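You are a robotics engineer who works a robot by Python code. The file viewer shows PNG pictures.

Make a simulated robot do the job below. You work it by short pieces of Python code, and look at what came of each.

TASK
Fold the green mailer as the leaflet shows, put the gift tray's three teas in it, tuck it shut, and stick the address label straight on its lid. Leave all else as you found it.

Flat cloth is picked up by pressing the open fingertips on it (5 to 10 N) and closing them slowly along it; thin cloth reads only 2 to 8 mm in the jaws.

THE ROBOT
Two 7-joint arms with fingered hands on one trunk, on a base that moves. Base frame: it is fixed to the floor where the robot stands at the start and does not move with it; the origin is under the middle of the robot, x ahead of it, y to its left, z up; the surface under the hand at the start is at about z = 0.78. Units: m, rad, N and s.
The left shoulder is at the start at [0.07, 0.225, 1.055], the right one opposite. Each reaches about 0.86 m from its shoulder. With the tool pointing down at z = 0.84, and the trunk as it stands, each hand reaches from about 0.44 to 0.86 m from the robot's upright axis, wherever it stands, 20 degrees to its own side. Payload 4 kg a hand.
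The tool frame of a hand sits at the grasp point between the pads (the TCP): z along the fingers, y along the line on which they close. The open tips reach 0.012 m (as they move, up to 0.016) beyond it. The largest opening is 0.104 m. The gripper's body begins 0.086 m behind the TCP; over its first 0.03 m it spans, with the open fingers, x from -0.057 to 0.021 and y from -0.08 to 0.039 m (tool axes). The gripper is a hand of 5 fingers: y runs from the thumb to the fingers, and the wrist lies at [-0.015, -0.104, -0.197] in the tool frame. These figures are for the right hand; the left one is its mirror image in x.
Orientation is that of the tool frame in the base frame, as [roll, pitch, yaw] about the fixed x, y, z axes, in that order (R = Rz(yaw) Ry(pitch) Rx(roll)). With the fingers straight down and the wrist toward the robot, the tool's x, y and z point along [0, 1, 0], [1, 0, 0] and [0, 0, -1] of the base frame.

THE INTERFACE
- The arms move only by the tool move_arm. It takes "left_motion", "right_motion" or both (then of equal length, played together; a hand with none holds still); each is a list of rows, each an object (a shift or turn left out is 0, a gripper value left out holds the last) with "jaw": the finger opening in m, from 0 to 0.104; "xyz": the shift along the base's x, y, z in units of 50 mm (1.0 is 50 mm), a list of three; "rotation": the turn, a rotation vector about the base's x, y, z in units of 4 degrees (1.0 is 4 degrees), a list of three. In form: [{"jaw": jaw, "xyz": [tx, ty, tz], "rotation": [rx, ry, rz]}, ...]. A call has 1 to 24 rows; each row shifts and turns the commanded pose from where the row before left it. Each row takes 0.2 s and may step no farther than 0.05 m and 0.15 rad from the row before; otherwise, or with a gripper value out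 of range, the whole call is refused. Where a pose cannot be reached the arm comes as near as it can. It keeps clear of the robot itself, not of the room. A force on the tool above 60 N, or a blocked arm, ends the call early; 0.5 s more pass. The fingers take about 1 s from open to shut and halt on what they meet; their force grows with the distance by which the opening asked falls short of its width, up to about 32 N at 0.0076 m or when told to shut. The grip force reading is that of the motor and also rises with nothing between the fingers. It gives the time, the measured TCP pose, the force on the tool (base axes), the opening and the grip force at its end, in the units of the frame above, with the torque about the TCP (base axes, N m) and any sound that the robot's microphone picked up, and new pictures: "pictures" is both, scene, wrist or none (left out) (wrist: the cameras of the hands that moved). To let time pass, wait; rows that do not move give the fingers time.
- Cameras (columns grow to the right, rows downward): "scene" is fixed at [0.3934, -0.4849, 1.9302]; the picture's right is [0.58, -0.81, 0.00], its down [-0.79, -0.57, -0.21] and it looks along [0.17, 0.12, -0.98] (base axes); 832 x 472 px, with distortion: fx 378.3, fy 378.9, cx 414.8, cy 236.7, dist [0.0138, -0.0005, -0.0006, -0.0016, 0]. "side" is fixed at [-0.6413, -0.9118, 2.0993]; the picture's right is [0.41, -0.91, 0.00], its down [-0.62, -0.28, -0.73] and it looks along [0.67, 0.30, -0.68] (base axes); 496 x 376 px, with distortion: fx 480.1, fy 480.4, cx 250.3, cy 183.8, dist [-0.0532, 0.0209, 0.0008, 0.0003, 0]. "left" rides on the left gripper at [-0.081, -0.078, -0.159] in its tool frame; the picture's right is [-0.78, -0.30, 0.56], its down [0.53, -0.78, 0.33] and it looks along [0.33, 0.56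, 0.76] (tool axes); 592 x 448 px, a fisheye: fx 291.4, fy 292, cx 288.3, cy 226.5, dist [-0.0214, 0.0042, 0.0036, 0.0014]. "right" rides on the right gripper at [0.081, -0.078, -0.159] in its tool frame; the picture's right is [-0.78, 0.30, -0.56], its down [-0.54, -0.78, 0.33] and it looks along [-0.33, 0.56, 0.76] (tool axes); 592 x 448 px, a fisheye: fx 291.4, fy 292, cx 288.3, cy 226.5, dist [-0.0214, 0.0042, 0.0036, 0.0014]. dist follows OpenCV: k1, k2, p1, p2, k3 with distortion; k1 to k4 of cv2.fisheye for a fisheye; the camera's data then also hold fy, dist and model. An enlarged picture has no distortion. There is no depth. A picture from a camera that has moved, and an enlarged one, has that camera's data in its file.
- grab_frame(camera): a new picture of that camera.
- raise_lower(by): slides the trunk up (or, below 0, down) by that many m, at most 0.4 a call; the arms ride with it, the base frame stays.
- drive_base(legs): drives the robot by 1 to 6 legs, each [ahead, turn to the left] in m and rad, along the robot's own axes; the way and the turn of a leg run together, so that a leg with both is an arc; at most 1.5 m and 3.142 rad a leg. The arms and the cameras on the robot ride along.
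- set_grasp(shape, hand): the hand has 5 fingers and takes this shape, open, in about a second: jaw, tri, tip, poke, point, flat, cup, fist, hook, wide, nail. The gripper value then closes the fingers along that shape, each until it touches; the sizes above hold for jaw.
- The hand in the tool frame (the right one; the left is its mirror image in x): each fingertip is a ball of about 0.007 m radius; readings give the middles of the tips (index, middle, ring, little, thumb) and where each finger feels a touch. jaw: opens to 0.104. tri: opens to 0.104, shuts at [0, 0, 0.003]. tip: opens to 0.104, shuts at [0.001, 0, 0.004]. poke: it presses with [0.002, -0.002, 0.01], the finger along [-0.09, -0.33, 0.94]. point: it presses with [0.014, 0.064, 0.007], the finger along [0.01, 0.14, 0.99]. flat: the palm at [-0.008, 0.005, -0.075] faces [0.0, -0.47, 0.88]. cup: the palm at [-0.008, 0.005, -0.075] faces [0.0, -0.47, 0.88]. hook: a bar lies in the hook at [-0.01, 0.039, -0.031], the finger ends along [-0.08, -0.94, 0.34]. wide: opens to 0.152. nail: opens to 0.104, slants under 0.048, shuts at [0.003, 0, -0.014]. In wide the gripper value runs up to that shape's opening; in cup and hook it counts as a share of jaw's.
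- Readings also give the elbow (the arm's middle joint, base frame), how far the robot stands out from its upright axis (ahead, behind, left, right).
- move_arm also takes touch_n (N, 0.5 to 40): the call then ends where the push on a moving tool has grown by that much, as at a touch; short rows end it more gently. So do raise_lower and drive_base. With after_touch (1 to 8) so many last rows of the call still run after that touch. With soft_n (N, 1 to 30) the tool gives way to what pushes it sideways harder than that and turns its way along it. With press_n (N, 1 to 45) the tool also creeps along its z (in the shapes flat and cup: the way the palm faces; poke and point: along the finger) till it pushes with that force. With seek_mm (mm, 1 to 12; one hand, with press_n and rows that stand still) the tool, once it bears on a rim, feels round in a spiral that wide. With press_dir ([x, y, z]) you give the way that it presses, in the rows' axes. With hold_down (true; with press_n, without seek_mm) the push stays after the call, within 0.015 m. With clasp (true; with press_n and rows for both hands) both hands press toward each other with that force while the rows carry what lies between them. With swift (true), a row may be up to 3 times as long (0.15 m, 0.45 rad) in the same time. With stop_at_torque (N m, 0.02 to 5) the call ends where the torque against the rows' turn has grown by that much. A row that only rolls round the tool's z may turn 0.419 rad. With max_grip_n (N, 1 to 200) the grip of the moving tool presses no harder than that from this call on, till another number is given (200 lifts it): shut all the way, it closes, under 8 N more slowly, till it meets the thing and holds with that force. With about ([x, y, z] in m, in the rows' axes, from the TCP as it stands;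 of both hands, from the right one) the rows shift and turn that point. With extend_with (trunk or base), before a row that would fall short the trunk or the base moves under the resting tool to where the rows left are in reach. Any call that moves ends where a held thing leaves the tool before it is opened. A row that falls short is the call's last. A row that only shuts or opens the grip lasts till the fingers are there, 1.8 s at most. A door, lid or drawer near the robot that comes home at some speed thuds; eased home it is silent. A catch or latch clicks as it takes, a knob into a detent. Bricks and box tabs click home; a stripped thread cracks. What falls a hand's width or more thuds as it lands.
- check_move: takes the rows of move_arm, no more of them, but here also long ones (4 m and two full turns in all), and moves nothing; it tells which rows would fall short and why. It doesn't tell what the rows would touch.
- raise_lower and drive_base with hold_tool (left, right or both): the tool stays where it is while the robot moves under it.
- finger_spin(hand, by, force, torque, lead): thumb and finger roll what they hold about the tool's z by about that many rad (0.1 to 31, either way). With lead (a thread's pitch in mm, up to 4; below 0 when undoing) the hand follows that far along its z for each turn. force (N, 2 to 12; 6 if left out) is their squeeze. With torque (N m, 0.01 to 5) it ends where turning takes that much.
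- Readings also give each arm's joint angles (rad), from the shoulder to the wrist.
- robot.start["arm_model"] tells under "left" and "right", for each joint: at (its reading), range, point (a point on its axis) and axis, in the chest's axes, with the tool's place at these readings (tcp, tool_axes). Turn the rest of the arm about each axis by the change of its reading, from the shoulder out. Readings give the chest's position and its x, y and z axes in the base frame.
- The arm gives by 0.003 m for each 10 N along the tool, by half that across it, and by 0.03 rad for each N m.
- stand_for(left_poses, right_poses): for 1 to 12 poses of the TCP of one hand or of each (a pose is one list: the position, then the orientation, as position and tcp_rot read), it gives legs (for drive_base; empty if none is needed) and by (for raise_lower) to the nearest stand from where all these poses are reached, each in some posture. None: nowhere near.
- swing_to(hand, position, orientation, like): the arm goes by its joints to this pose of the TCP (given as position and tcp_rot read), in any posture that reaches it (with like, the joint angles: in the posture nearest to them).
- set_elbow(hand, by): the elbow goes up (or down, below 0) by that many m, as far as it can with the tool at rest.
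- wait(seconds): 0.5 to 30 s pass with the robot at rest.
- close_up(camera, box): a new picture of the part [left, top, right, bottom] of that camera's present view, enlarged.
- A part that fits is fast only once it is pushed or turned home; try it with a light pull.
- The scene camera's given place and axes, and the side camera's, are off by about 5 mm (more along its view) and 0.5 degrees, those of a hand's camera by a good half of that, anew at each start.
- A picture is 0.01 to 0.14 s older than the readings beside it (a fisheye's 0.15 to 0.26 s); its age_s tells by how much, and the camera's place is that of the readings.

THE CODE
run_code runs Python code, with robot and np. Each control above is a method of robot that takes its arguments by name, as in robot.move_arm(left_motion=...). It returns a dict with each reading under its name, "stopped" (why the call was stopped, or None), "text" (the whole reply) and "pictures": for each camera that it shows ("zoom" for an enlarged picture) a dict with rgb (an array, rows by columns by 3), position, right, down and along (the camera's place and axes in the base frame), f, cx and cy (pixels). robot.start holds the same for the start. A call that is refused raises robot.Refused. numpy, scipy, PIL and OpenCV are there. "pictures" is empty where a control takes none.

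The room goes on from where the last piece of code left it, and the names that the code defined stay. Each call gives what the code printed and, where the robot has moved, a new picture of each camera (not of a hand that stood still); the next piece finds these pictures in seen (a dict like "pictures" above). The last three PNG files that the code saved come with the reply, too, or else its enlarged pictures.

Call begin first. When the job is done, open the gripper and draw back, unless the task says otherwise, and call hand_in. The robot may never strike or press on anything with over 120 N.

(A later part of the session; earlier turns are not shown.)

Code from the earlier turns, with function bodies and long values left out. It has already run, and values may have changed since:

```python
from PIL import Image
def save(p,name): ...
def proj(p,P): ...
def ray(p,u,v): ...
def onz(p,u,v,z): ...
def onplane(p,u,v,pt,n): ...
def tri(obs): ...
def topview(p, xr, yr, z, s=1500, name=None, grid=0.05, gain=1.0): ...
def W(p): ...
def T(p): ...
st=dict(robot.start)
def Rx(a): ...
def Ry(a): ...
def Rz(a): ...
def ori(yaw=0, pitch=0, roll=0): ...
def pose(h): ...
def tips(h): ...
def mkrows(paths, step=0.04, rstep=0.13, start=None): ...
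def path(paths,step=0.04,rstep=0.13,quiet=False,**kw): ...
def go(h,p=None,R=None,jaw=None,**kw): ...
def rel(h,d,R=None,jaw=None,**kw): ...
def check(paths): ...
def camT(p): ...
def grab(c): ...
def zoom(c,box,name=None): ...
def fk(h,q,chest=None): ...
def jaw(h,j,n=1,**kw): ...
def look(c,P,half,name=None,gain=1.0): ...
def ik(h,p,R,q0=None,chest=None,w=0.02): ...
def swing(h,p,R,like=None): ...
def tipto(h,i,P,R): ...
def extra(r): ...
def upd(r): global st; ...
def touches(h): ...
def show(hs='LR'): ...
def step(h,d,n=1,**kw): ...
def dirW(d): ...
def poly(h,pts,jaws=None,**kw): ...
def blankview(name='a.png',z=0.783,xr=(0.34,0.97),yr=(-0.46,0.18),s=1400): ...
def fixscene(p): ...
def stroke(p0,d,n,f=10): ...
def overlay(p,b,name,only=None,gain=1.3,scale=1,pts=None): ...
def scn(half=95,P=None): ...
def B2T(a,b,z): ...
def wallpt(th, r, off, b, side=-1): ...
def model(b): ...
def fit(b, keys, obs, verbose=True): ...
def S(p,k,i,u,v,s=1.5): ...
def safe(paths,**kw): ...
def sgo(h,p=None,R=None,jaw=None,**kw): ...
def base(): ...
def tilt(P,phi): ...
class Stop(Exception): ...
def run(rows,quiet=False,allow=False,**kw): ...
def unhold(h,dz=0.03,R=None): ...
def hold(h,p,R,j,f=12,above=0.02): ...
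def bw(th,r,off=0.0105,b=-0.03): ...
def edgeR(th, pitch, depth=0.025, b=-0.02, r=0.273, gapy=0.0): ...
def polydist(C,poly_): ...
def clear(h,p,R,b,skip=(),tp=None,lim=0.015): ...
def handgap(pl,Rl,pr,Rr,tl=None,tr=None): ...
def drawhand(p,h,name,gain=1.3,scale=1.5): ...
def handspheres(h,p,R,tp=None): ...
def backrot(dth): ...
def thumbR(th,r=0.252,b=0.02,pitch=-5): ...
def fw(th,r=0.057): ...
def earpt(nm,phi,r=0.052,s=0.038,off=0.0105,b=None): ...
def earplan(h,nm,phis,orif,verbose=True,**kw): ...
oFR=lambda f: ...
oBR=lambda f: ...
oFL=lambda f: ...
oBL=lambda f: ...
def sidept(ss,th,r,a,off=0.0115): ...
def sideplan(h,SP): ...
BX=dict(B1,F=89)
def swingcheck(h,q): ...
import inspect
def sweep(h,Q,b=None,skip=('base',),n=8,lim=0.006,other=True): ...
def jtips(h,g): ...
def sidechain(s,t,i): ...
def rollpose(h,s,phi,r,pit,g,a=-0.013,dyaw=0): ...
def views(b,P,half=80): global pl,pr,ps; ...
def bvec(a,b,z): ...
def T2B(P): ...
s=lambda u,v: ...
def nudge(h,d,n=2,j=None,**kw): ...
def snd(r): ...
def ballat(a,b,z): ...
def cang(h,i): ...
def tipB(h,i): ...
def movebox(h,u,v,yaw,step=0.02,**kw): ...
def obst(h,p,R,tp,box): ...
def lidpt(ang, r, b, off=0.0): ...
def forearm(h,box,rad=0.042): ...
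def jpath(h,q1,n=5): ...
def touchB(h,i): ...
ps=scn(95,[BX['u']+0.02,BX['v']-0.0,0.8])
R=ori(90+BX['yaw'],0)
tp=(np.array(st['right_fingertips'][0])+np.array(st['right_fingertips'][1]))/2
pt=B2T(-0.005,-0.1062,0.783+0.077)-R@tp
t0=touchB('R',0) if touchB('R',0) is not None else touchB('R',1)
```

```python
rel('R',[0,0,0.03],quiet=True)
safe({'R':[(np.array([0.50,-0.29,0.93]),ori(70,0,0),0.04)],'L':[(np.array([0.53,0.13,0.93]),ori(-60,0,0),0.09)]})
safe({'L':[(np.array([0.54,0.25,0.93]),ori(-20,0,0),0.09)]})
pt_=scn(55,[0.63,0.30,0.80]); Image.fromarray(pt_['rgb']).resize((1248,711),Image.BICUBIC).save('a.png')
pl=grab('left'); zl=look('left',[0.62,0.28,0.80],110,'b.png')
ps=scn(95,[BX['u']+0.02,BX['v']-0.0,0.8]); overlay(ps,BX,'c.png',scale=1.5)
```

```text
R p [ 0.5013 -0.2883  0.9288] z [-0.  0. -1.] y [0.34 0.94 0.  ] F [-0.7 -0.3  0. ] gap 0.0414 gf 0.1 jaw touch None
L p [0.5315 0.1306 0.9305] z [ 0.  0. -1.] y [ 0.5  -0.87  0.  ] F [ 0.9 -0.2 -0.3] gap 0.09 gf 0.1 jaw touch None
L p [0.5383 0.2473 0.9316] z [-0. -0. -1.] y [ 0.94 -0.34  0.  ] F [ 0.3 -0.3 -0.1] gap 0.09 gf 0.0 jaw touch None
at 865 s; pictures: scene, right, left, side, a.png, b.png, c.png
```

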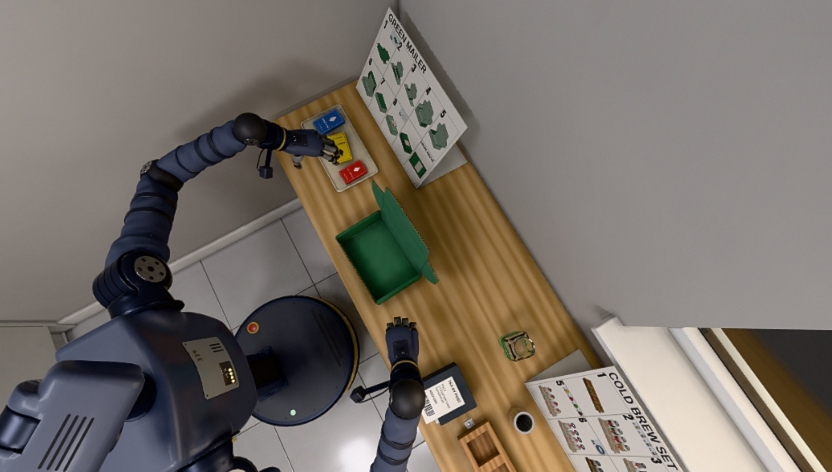

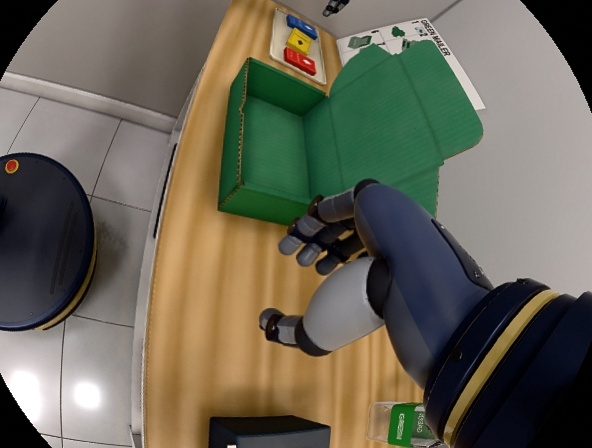

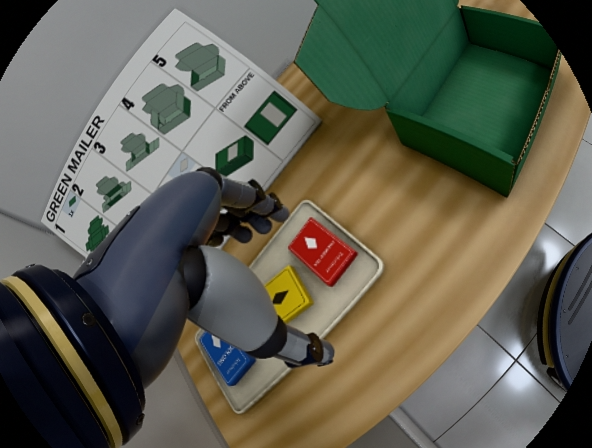

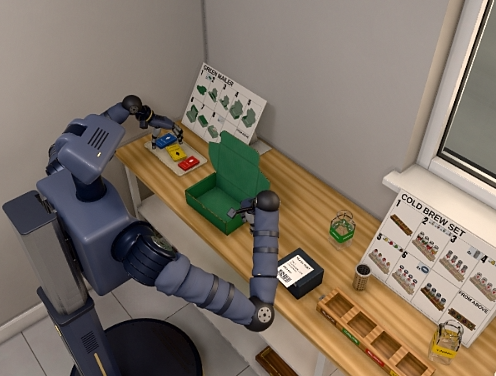

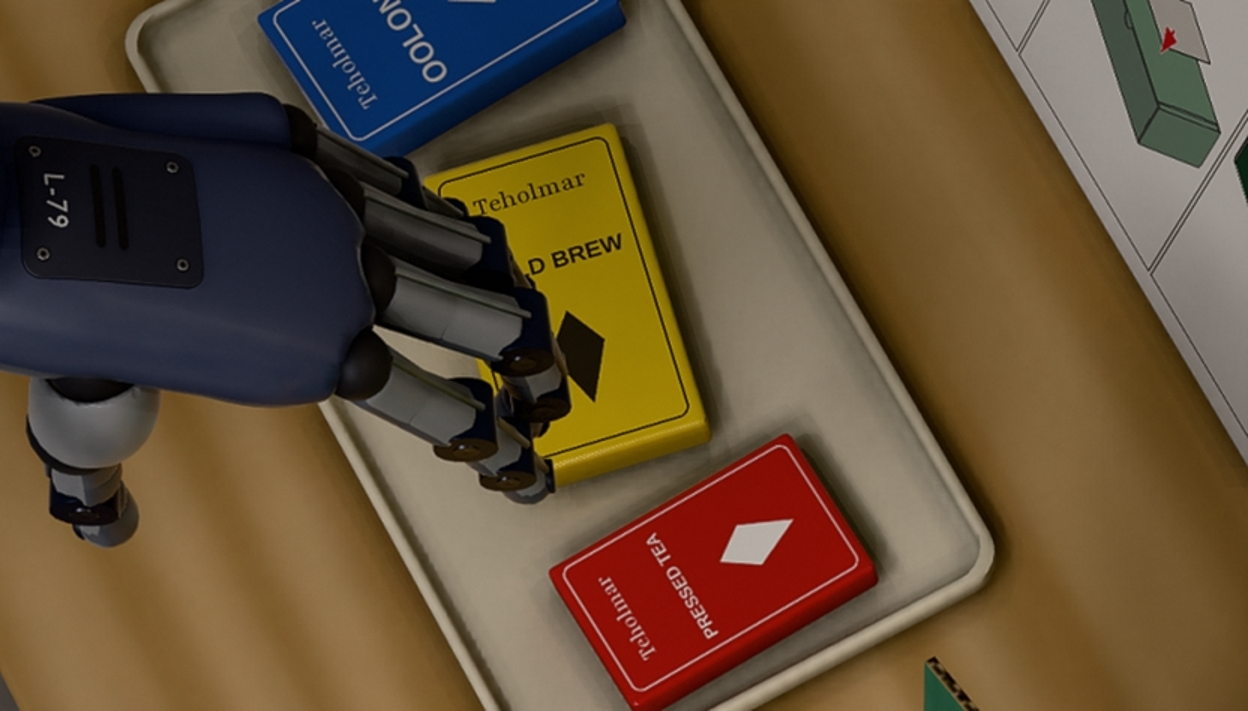

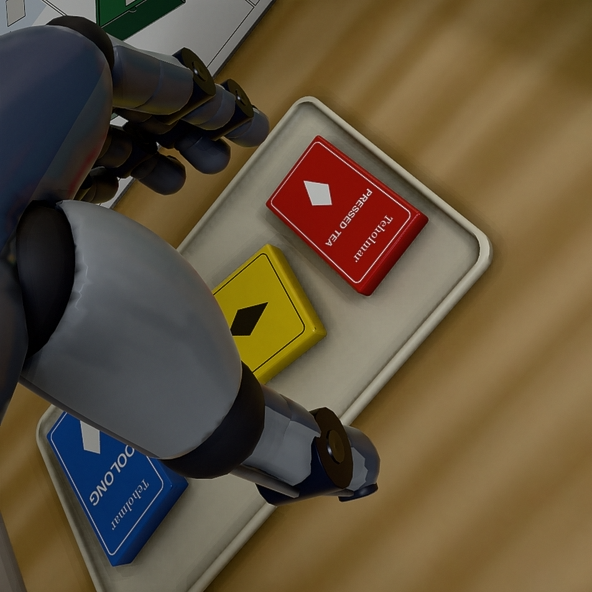

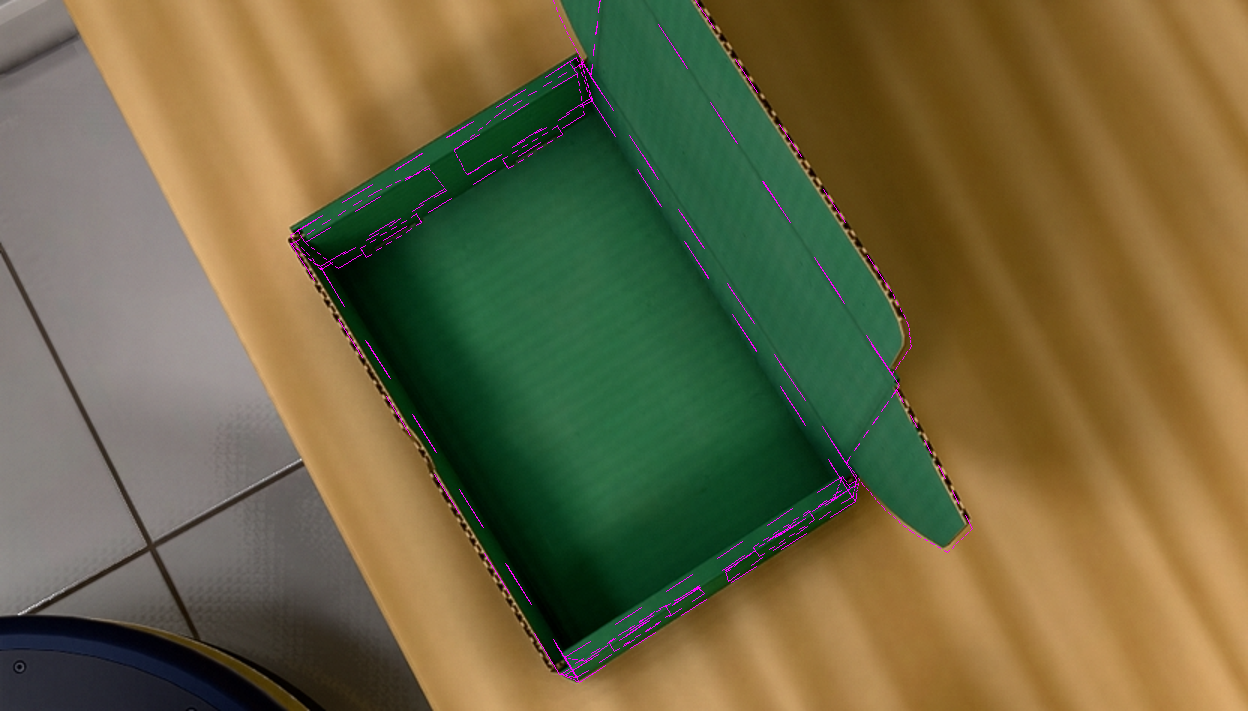

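```python
safe({'L':[(np.array([0.53,0.12,0.95]),ori(-25,0,0),0.09)]})
pt_=scn(85,[0.63,0.31,0.80]); Image.fromarray(np.clip(pt_['rgb']*1.2,0,255).astype(np.uint8)).resize((1248,711),Image.BICUBIC).save('a.png')
zl2=look('left',[0.62,0.30,0.80],100,'b.png',gain=1.3)
```

```text
L p [0.5313 0.1239 0.9477] z [ 0.    0.01 -1.  ] y [ 0.91 -0.42 -0.  ] F [-0.2  0.6  0.4] gap 0.09 gf 0.1 jaw touch None
at 866 s; pictures: scene, left, side, a.png, b.png
```

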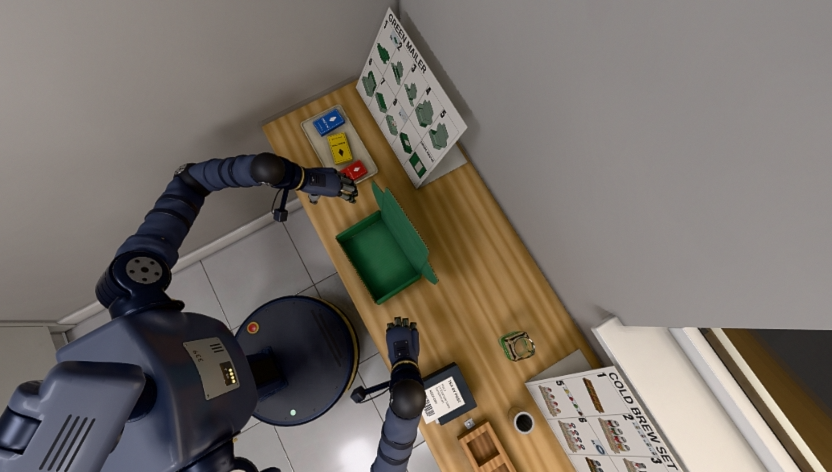

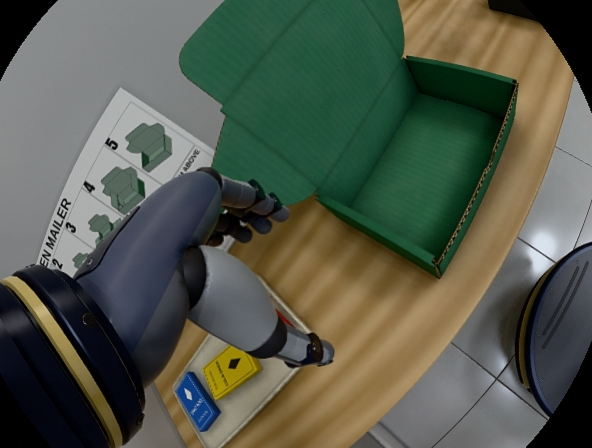

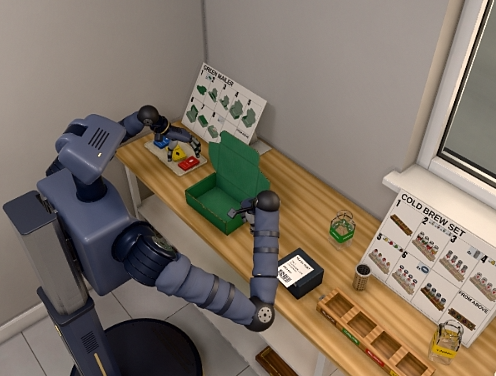

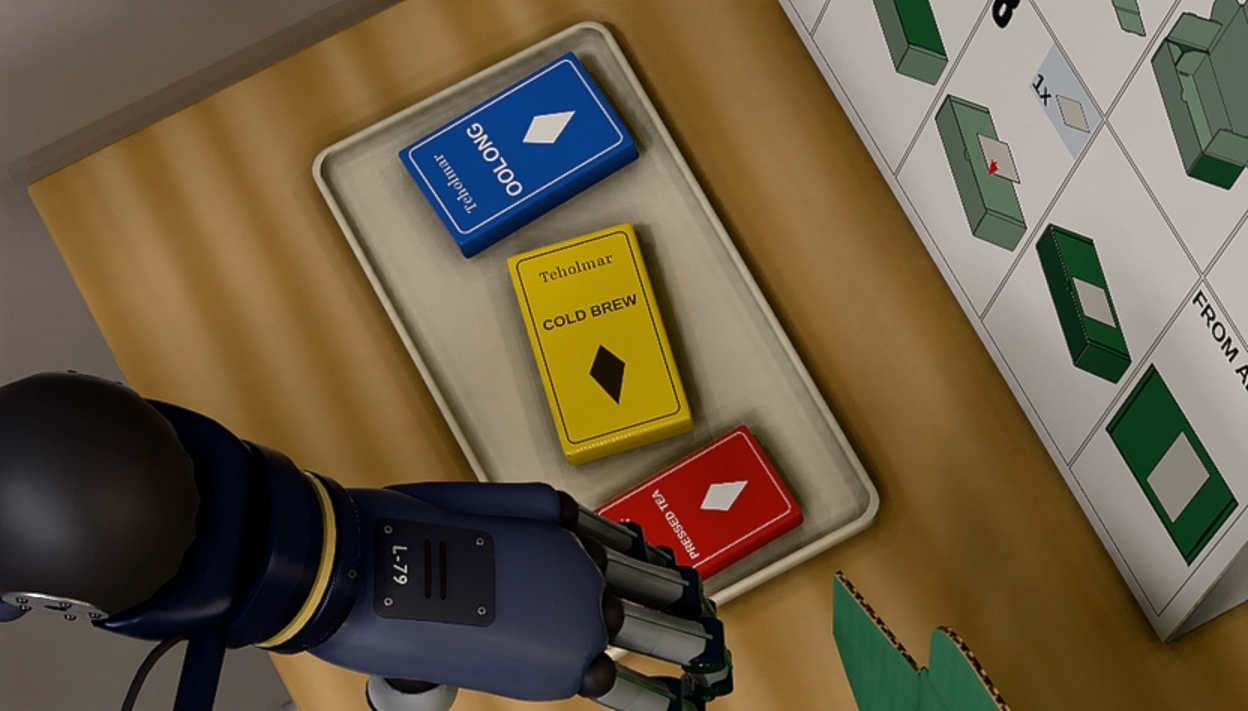

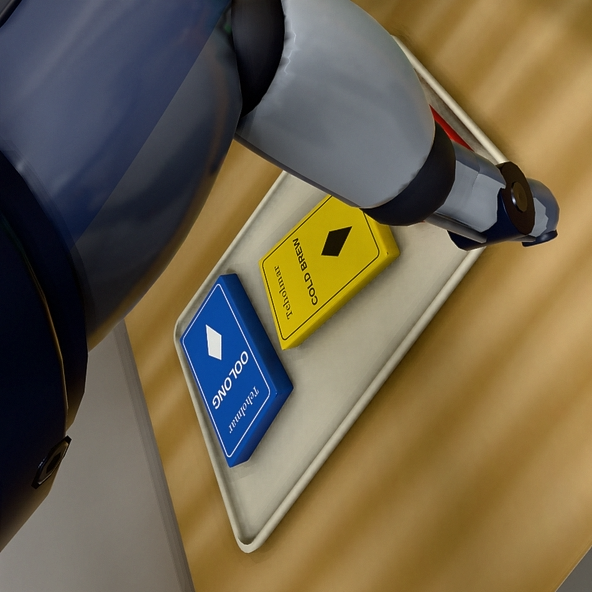

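```python
for nm,o in [('red',[(pt_,*s(724,495)),(zl,317,193)]),('yel',[(pt_,*s(607,373)),(zl2,337,242)]),('yel',[(pt_,*s(607,373)),(zl,249,319)]),('blue',[(pt_,*s(548,127)),(zl2,213,342)]),
             ('rimFL',[(pt_,*s(318,168)),(zl2,246,548)]),('rimBR',[(pt_,*s(873,515)),(zl,306,99)]),('blue bottom',[(pt_,*s(467,257)),(zl2,293,389)]),('blue top',[(pt_,*s(463,245)),(zl2,278,396)])]:
    X=tri(o);print(nm,np.round(X[0],4),np.round(X[1],4))
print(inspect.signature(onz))
```

```text
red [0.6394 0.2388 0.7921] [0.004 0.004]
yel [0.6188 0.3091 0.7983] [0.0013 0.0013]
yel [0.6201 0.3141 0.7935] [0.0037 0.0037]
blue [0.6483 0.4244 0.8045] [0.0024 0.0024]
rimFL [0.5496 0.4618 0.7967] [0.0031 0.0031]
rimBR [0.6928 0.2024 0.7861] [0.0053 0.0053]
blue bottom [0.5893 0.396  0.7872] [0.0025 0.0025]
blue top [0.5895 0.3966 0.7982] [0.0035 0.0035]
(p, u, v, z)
at 866 s; pictures: none, as the robot has not moved
```

```python
for nm,o in [('yel',[(zl,249,319),(zl2,337,242)]),('blueFLtop',[(zl,112,560),(zl2,229,465)]),('blueFRbot',[(zl,187,483),(zl2,293,389)]),('yelFRtop',[(zl,312,328),(zl2,385,254)]),('yelFRbot',[(zl,326,332),(zl2,400,253)])]:
    X=tri(o);print(nm,np.round(X[0],4),np.round(X[1],4))
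def outline(p,pts,z):
    P=np.array([onz(p,*q,z) for q in pts]);c=P.mean(0)
    e1=(P[1]-P[0]+P[2]-P[3])/2;e2=(P[3]-P[0]+P[2]-P[1])/2
    print(np.round(c,4),'e1',round(np.linalg.norm(e1),4),round(np.degrees(np.arctan2(e1[1],e1[0])),1),'e2',round(np.linalg.norm(e2),4),round(np.degrees(np.arctan2(e2[1],e2[0])),1));return P
for z_ in (0.80,):
    print('blue');PB=outline(pt_,[s(400,155),s(571,53),s(637,143),s(464,245)],z_);outline(zl2,[(229,465),(181,340),(219,276),(278,396)],z_)
    print('yel');PY=outline(pt_,[s(508,258),s(631,224),s(690,413),s(567,448)],z_);outline(zl2,[(282,349),(259,262),(345,175),(385,254)],z_)
    print('red');PRd=outline(zl,[(358,292),(265,205),(318,137),(418,211)],z_);print(onz(pt_,*s(744,425),z_),onz(pt_,*s(801,511),z_),PRd[1],PRd[2])
print('tray',[np.round(onz(pt_,*s(*q),0.792),3) for q in [(310,162),(600,15),(885,515)]])
print('wall',[np.round(onz(pt_,*s(*q),0.78),3) for q in [(28,185),(400,0)]])
```

```text
yel [0.6284 0.3219 0.7834] [0. 0.]
blueFLtop [0.5934 0.4705 0.7862] [0.0004 0.0004]
blueFRbot [0.5977 0.4166 0.7697] [0.0001 0.0001]
yelFRtop [0.5953 0.2968 0.7826] [0.0002 0.0002]
yelFRbot [0.5945 0.2965 0.7687] [0.0003 0.0003]
blue
[0.6334 0.4218 0.8   ] e1 0.0891 4.4 e2 0.0537 -84.2
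[0.6326 0.4298 0.8   ] e1 0.0915 4.5 e2 0.054 -86.5
yel
[0.6239 0.3245 0.8   ] e1 0.0556 -12.4 e2 0.0943 -101.2
[0.6232 0.3292 0.8   ] e1 0.0567 -8.8 e2 0.0955 -100.4
red
[0.6212 0.2398 0.8   ] e1 0.0771 4.0 e2 0.0489 -86.4
[0.65961164 0.25587308 0.8       ] [0.66254449 0.20858006 0.8       ] [0.65870834 0.26679144 0.8       ] [0.66058243 0.21817296 0.8       ]
tray [array([0.55 , 0.467, 0.792]), array([0.696, 0.468, 0.792]), array([0.694, 0.192, 0.792])]
wall [array([0.434, 0.527, 0.78 ]), array([0.621, 0.527, 0.78 ])]
at 866 s; pictures: none, as the robot has not moved
```

```python
safe({'L':[(np.array([0.57,0.28,0.93]),ori(-11,0,0),0.078)]},quiet=True)
r=upd(robot.set_grasp(shape='tri',hand='left'));jaw('L',0.078,quiet=True);print(st['left_fingertips'])
Ry_=ori(-11,0,0);py=np.array([0.624,0.324,0.797])
safe({'L':[(py+[0,0,0.07],Ry_),(py+[0,0,0.022],Ry_)]});print(st['left_joint angles'],T(st['left_elbow']))
zl=look('left',[0.624,0.325,0.80],110,'b.png',gain=1.3)
pt_=scn(60,[0.63,0.32,0.80]); Image.fromarray(np.clip(pt_['rgb']*1.2,0,255).astype(np.uint8)).save('a.png')
```

```text
[[-0.0098, 0.0455, 0.0047], [0.0089, 0.045, 0.0046], [0.0258, -0.0066, -0.0538], [0.0362, -0.0079, -0.0624], [-0.0003, -0.0448, 0.0043]]
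L p [0.6258 0.3244 0.8186] z [-0.  0. -1.] y [ 0.98 -0.19 -0.  ] F [ 0.5 -0.6  0.1] gap 0.0777 gf 0.0 tri touch None
[0.525, 0.866, -0.241, 1.354, 1.033, -1.145, -0.239] [0.22116565 0.33660601 0.9659    ]
at 871 s; pictures: scene, left, side, b.png, a.png
```

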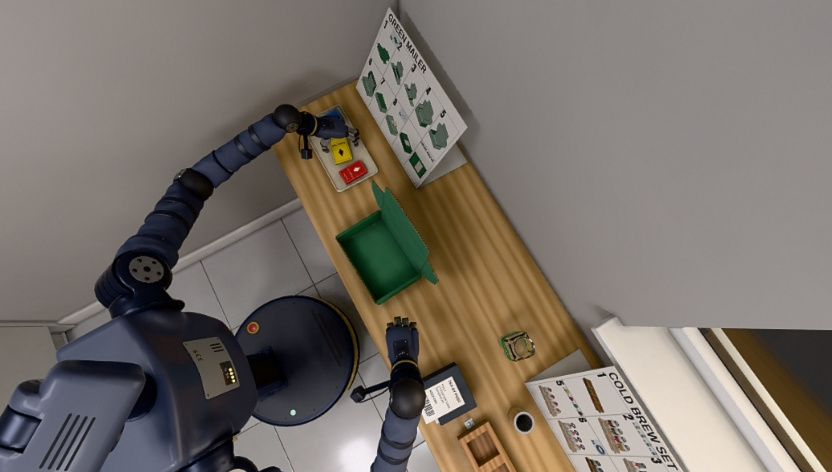

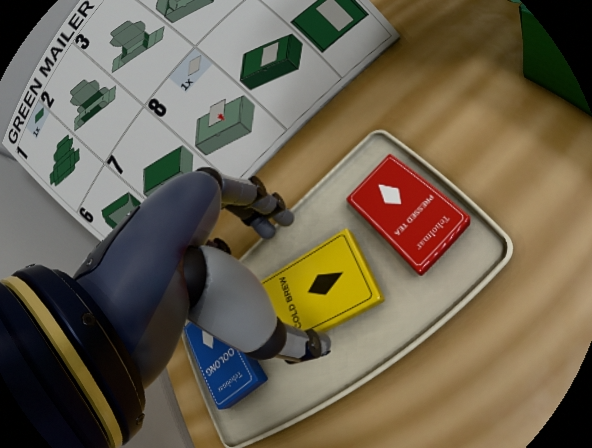

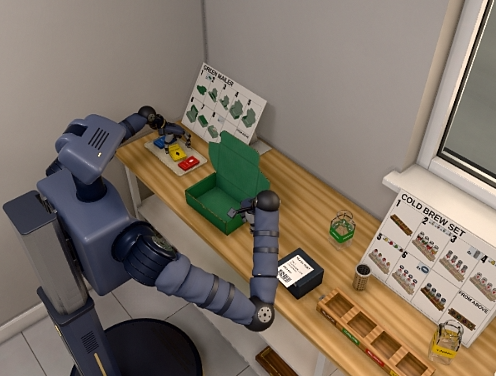

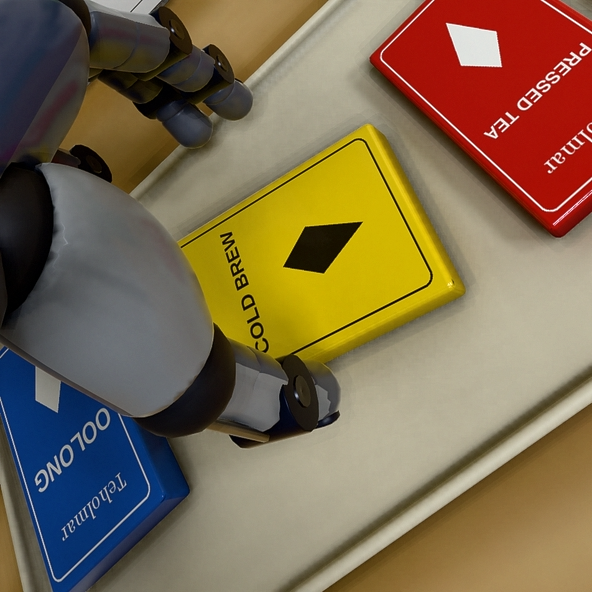

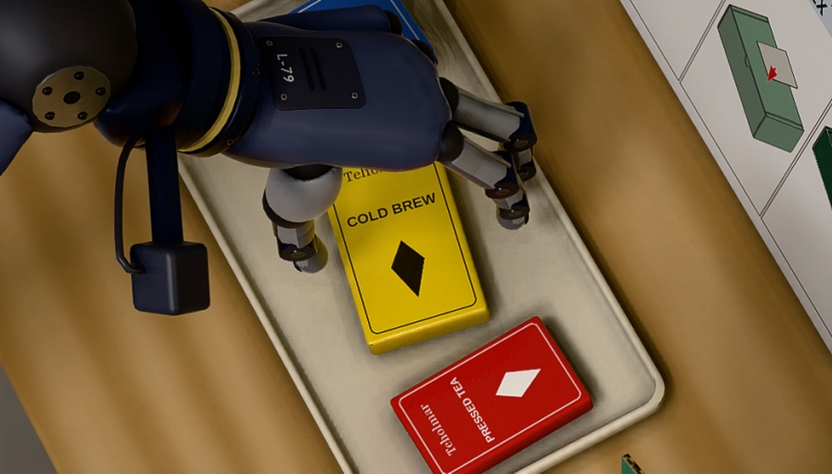

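```python
go('L',py+[-0.003,0.001,0.012],Ry_,quiet=True)
r=rel('L',[0,0,-0.02],step=0.003,touch_n=2)
nudge('L',[0,0,0.0025],2)
jaw('L',0.0,max_grip_n=10)
rel('L',[0,0,0.03],step=0.008)
rel('L',[0,0,0.07])
w=upd(robot.wait(seconds=0.6));print(st.get('left_mean force'),st['left_contact_force'])
```

```text
>> stopped in row 7 (left hand): the force on the tool changed by as much as was asked; the commanded pose now lies on the row's line, as far along as the tool got
L p [0.6213 0.325  0.7959] z [ 0.  0. -1.] y [ 0.98 -0.18  0.  ] F [0.1 0.6 1.8] gap 0.0782 gf 0.1 tri touch [None, [0.011, 0.0471, 0.0122], None, None, None]
L p [0.6195 0.3252 0.7982] z [ 0. -0. -1.] y [ 0.98 -0.18  0.  ] F [-0.6 -0.4  0.3] gap 0.0786 gf 0.1 tri touch None
L p [0.6196 0.3255 0.7985] z [ 0.  0. -1.] y [ 0.98 -0.18  0.  ] F [ 0.4 -0.3  0.4] gap 0.0524 gf 9.9 tri touch [[-0.0073, 0.0276, 0.0037], [0.0096, 0.0273, 0.0043], None, None, [-0.0006, -0.0295, 0.0031]]
L p [0.6205 0.3274 0.8283] z [ 0.  0. -1.] y [ 0.98 -0.18  0.  ] F [-0.3 -0.7  0.2] gap 0.052 gf 9.7 tri touch [[-0.0086, 0.0274, 0.0039], [0.0097, 0.0275, 0.0032], None, None, [-0.0004, -0.0287, 0.0031]]
L p [0.6211 0.3267 0.8986] z [ 0.  0. -1.] y [ 0.98 -0.18  0.  ] F [-0.4  0.8 -0.5] gap 0.052 gf 10.1 tri touch [[-0.0079, 0.0279, 0.0032], [0.0087, 0.0274, 0.0052], None, None, [0.0006, -0.0295, 0.0029]]
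[-0.33, 0.16, -0.25] [-0.1, -0.3, -0.4]
at 879 s; pictures: scene, left, side
```

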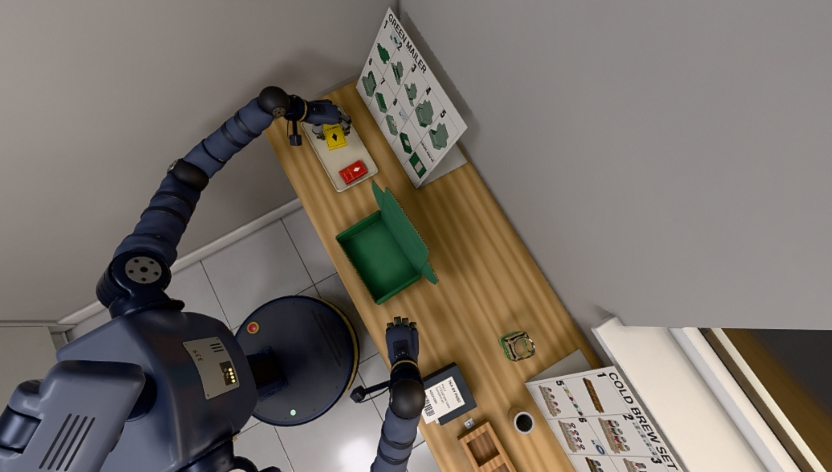

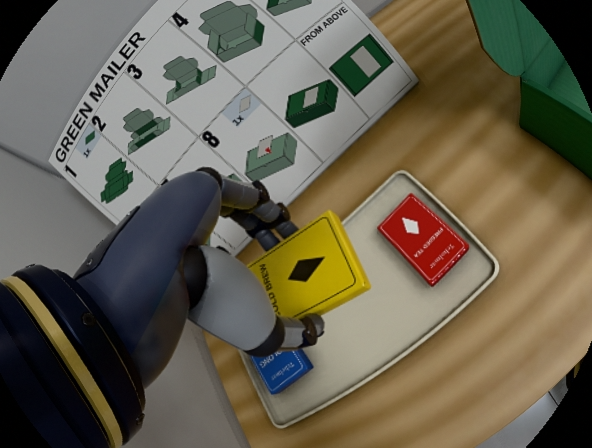

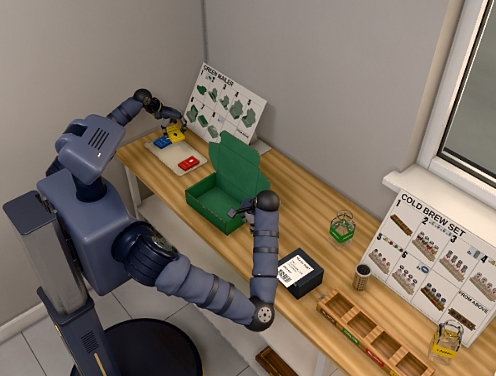

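```python
BX.update(v=BX['v']+0.002,u=BX['u']-0.001)
R=ori(BX['yaw'],0,0);tp=np.array(st['left_fingertips']);tpo=tp.copy();tpo[:2,1]+=0.006;tpo[4,1]-=0.006
for a in (0,0.004,0.008): print(a,clear('L',B2T(a,0,0.798),R,BX,skip=('base',),tp=tpo,lim=0.03))
pb=B2T(0.004,0.0,0.798)
Q=[(np.array([0.545,0.24,0.91]),ori(-8,0,0)),(np.array([0.545,0.08,0.91]),R),(pb+[0,0,0.11],R),(pb+[0,0,0.02],R)]
print(sweep('L',Q,lim=0.012))
safe({'L':Q[:3]},step=0.03)
ps=scn(95,[BX['u']+0.02,BX['v']-0.0,0.8]); overlay(ps,BX,'c.png',scale=1.5)
safe({'L':Q[3:]},step=0.015)
pr=grab('right');overlay(pr,BX,'b.png',scale=1.5)
```

```text
0 [('F', 'thumb', 15), ('B', 'f1', 10), ('lid', 'f1', 12)]
0.004 [('F', 'thumb', 19), ('B', 'f1', 6), ('lid', 'f1', 8)]
0.008 [('F', 'thumb', 23), ('B', 'f1', 2), ('lid', 'f1', 5)]
{(3, 'B'): ('f1', 11), (3, 'lid'): ('f1', 9)}
L p [ 0.5672 -0.0579  0.9066] z [-0. -0. -1.] y [ 1.    0.06 -0.  ] F [-0.6  0.6 -0.2] gap 0.052 gf 9.7 tri touch [[-0.0076, 0.0279, 0.0026], [0.0097, 0.0279, 0.0042], None, None, [0.0004, -0.0291, 0.003]]
L p [ 0.5673 -0.0552  0.8194] z [ 0.    0.01 -1.  ] y [1.   0.07 0.  ] F [ 0.3 -0.2 -1.1] gap 0.0516 gf 9.8 tri touch [[-0.01, 0.0287, 0.0038], [0.0086, 0.0279, 0.0034], None, None, [0.0001, -0.0291, 0.0029]]
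at 884 s; pictures: scene, left, side, c.png, b.png
```

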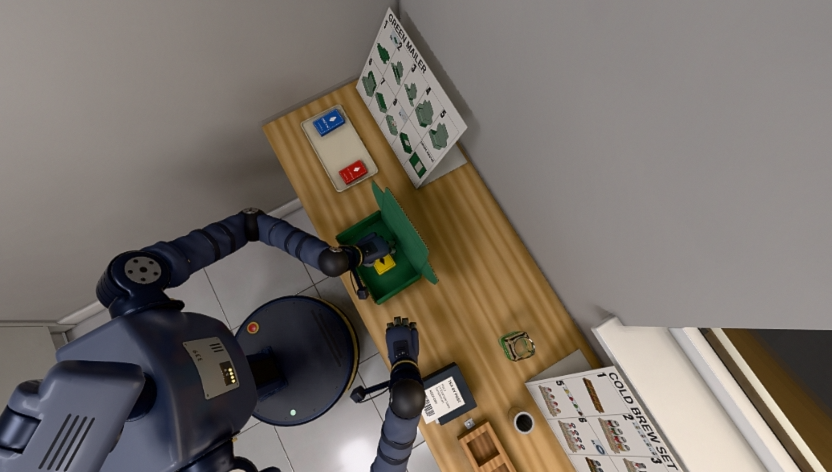

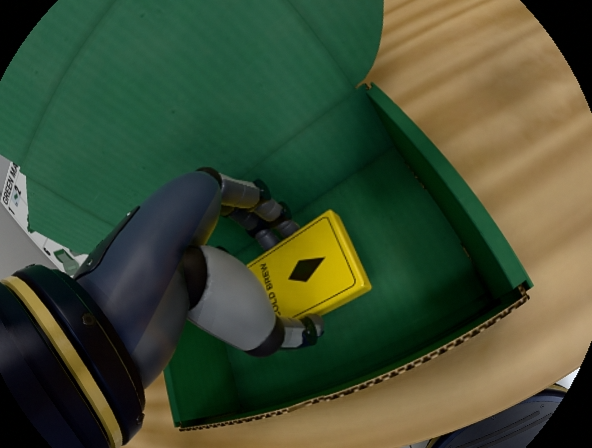

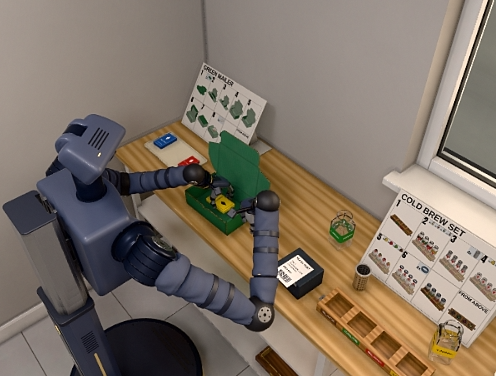

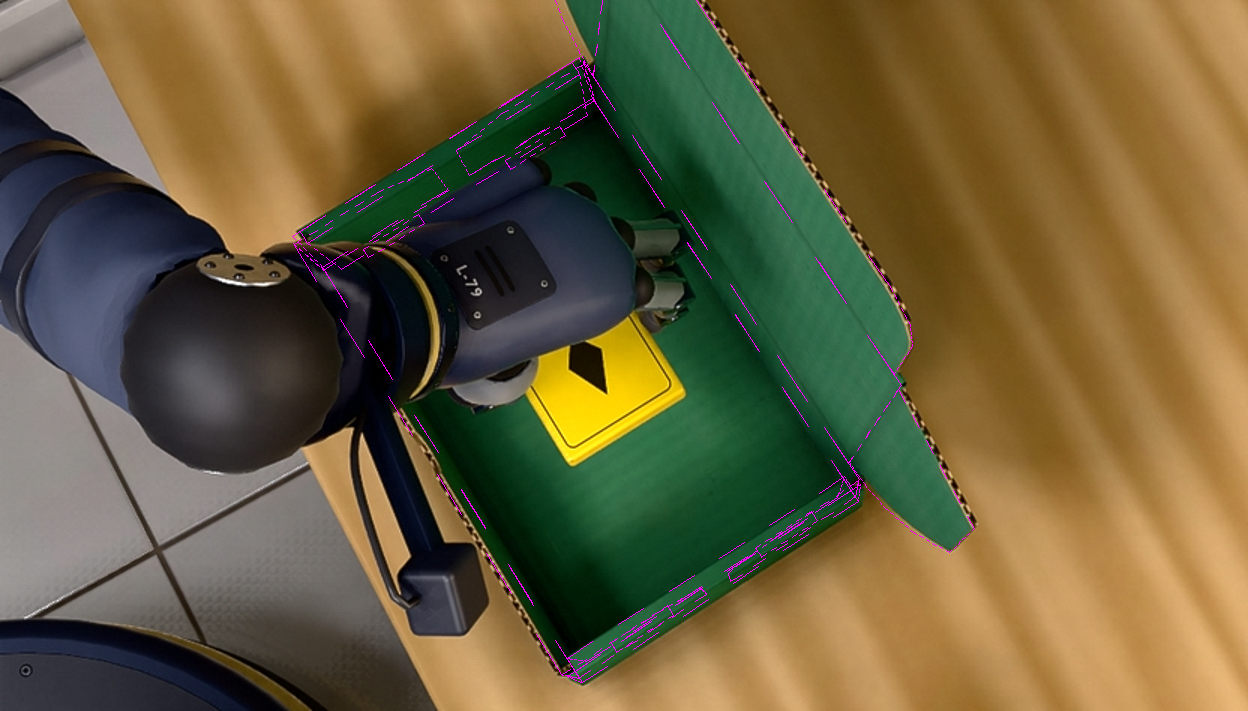

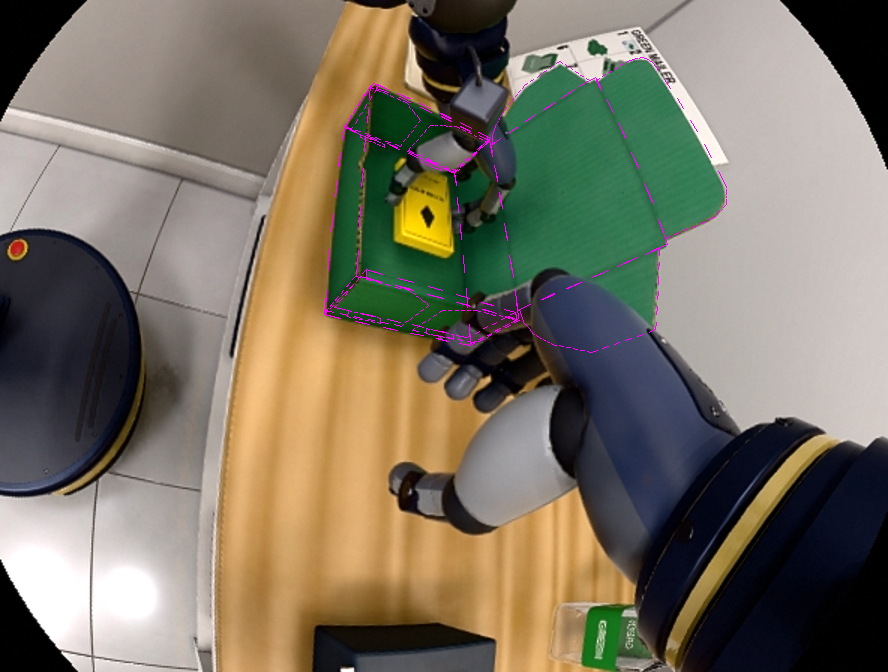

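```python
go('L',B2T(0.0,0.0,0.808),R,quiet=True)
r=rel('L',[0,0,-0.015],step=0.003,touch_n=2)
jaw('L',0.066)
rel('L',[-0.002,0,0.04],step=0.012,quiet=True);rel('L',[-0.012,0,0.075],quiet=True)
Rb_=ori(5,0,0);pbl=np.array([0.632,0.426,0.797])
safe({'L':[(np.array([0.545,0.08,0.915]),R),(np.array([0.55,0.26,0.91]),R),(pbl+[0,0,0.08],Rb_,0.104),(pbl+[0,0,0.028],Rb_,0.104)]})
print(st['left_joint angles'],T(st['left_elbow']),st['left_fingertips'])
zl=look('left',[0.635,0.425,0.80],120,'b.png',gain=1.5)
pt_=scn(50,[0.64,0.42,0.80]); Image.fromarray(np.clip(pt_['rgb']*1.3,0,255).astype(np.uint8)).save('a.png')
```

```text
>> stopped in row 5 (left hand): the force on the tool changed by as much as was asked; the commanded pose now lies on the row's line, as far along as the tool got
L p [ 0.5615 -0.0543  0.7971] z [-0. -0. -1.] y [ 1.    0.07 -0.  ] F [-0.3 -0.3  0. ] gap 0.0516 gf 9.9 tri touch [[-0.0087, 0.028, 0.0044], [0.0094, 0.0276, 0.0043], None, None, [-0.001, -0.03, 0.003]]
L p [ 0.5618 -0.0541  0.7967] z [-0. -0. -1.] y [ 1.    0.07 -0.  ] F [0.4 0.4 0. ] gap 0.0669 gf 0.0 tri touch None
L p [0.6343 0.425  0.8242] z [ 0.  0. -1.] y [1.   0.09 0.  ] F [0.2 0.3 0.1] gap 0.1025 gf 0.0 tri touch None
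[0.616, 0.883, -0.199, 1.112, 0.949, -1.1, -0.185] [0.2353087  0.33845649 0.9793    ] [[-0.0082, 0.0578, 0.0027], [0.0094, 0.0595, 0.0035], [0.0254, -0.0066, -0.0552], [0.0357, -0.0081, -0.0617], [-0.0006, -0.0599, 0.002]]
at 894 s; pictures: scene, left, side, b.png, a.png
```

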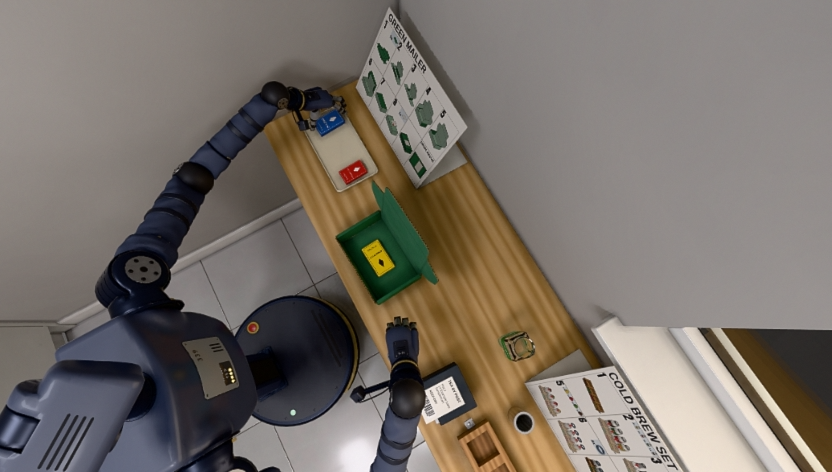

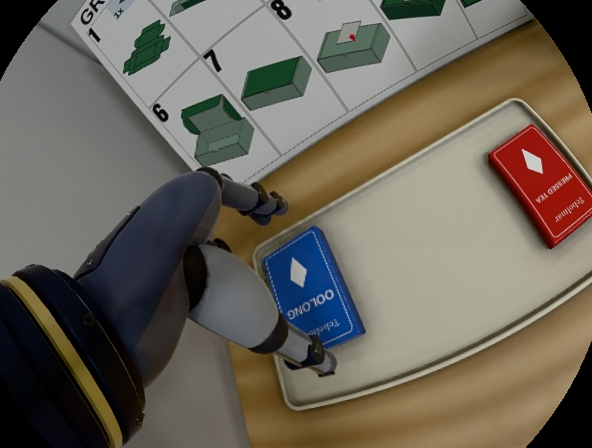

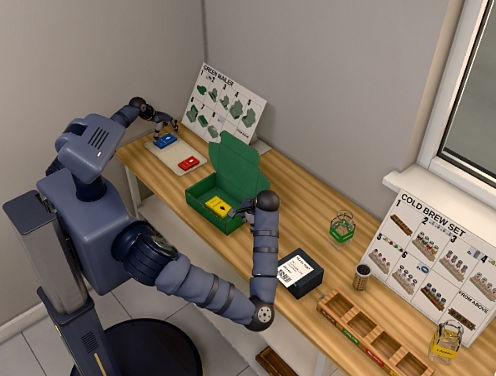

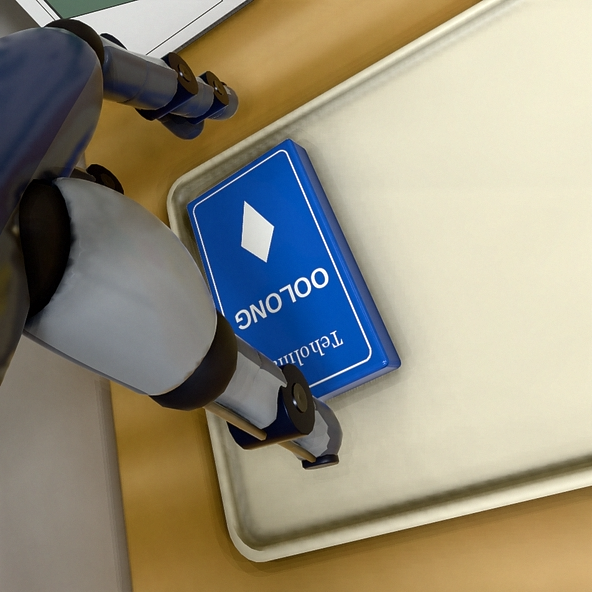

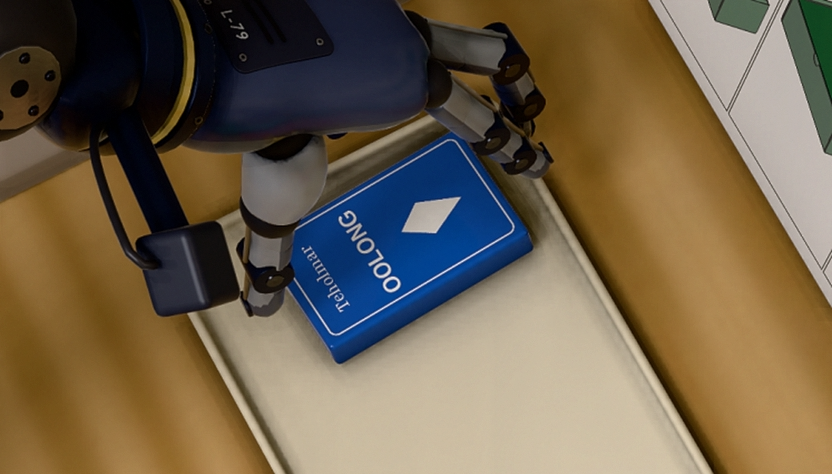

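```python
go('L',[0.633,0.426,0.815],Rb_,quiet=True)
r=go('L',[0.633,0.426,0.8035],Rb_,step=0.003,touch_n=1.5)
zl=look('left',[0.66,0.425,0.80],80,'c.png',gain=1.5)
if not r['stopped']:
    r=rel('L',[-0.024,-0.002,0],step=0.004)
zl=look('left',[0.62,0.425,0.80],120,'b.png',gain=1.5)
pt_=scn(50,[0.64,0.42,0.80]); Image.fromarray(np.clip(pt_['rgb']*1.3,0,255).astype(np.uint8)).save('a.png')
```

```text
L p [0.6311 0.4281 0.802 ] z [ 0.  0. -1.] y [1.   0.09 0.  ] F [ 0.  -0.8 -0.6] gap 0.1025 gf 0.0 tri touch None
L p [0.6069 0.4247 0.8023] z [ 0.  0. -1.] y [1.   0.09 0.  ] F [ 0.1 -0.3  0. ] gap 0.1025 gf 0.1 tri touch None
at 898 s; pictures: scene, left, side, c.png, b.png, a.png
```

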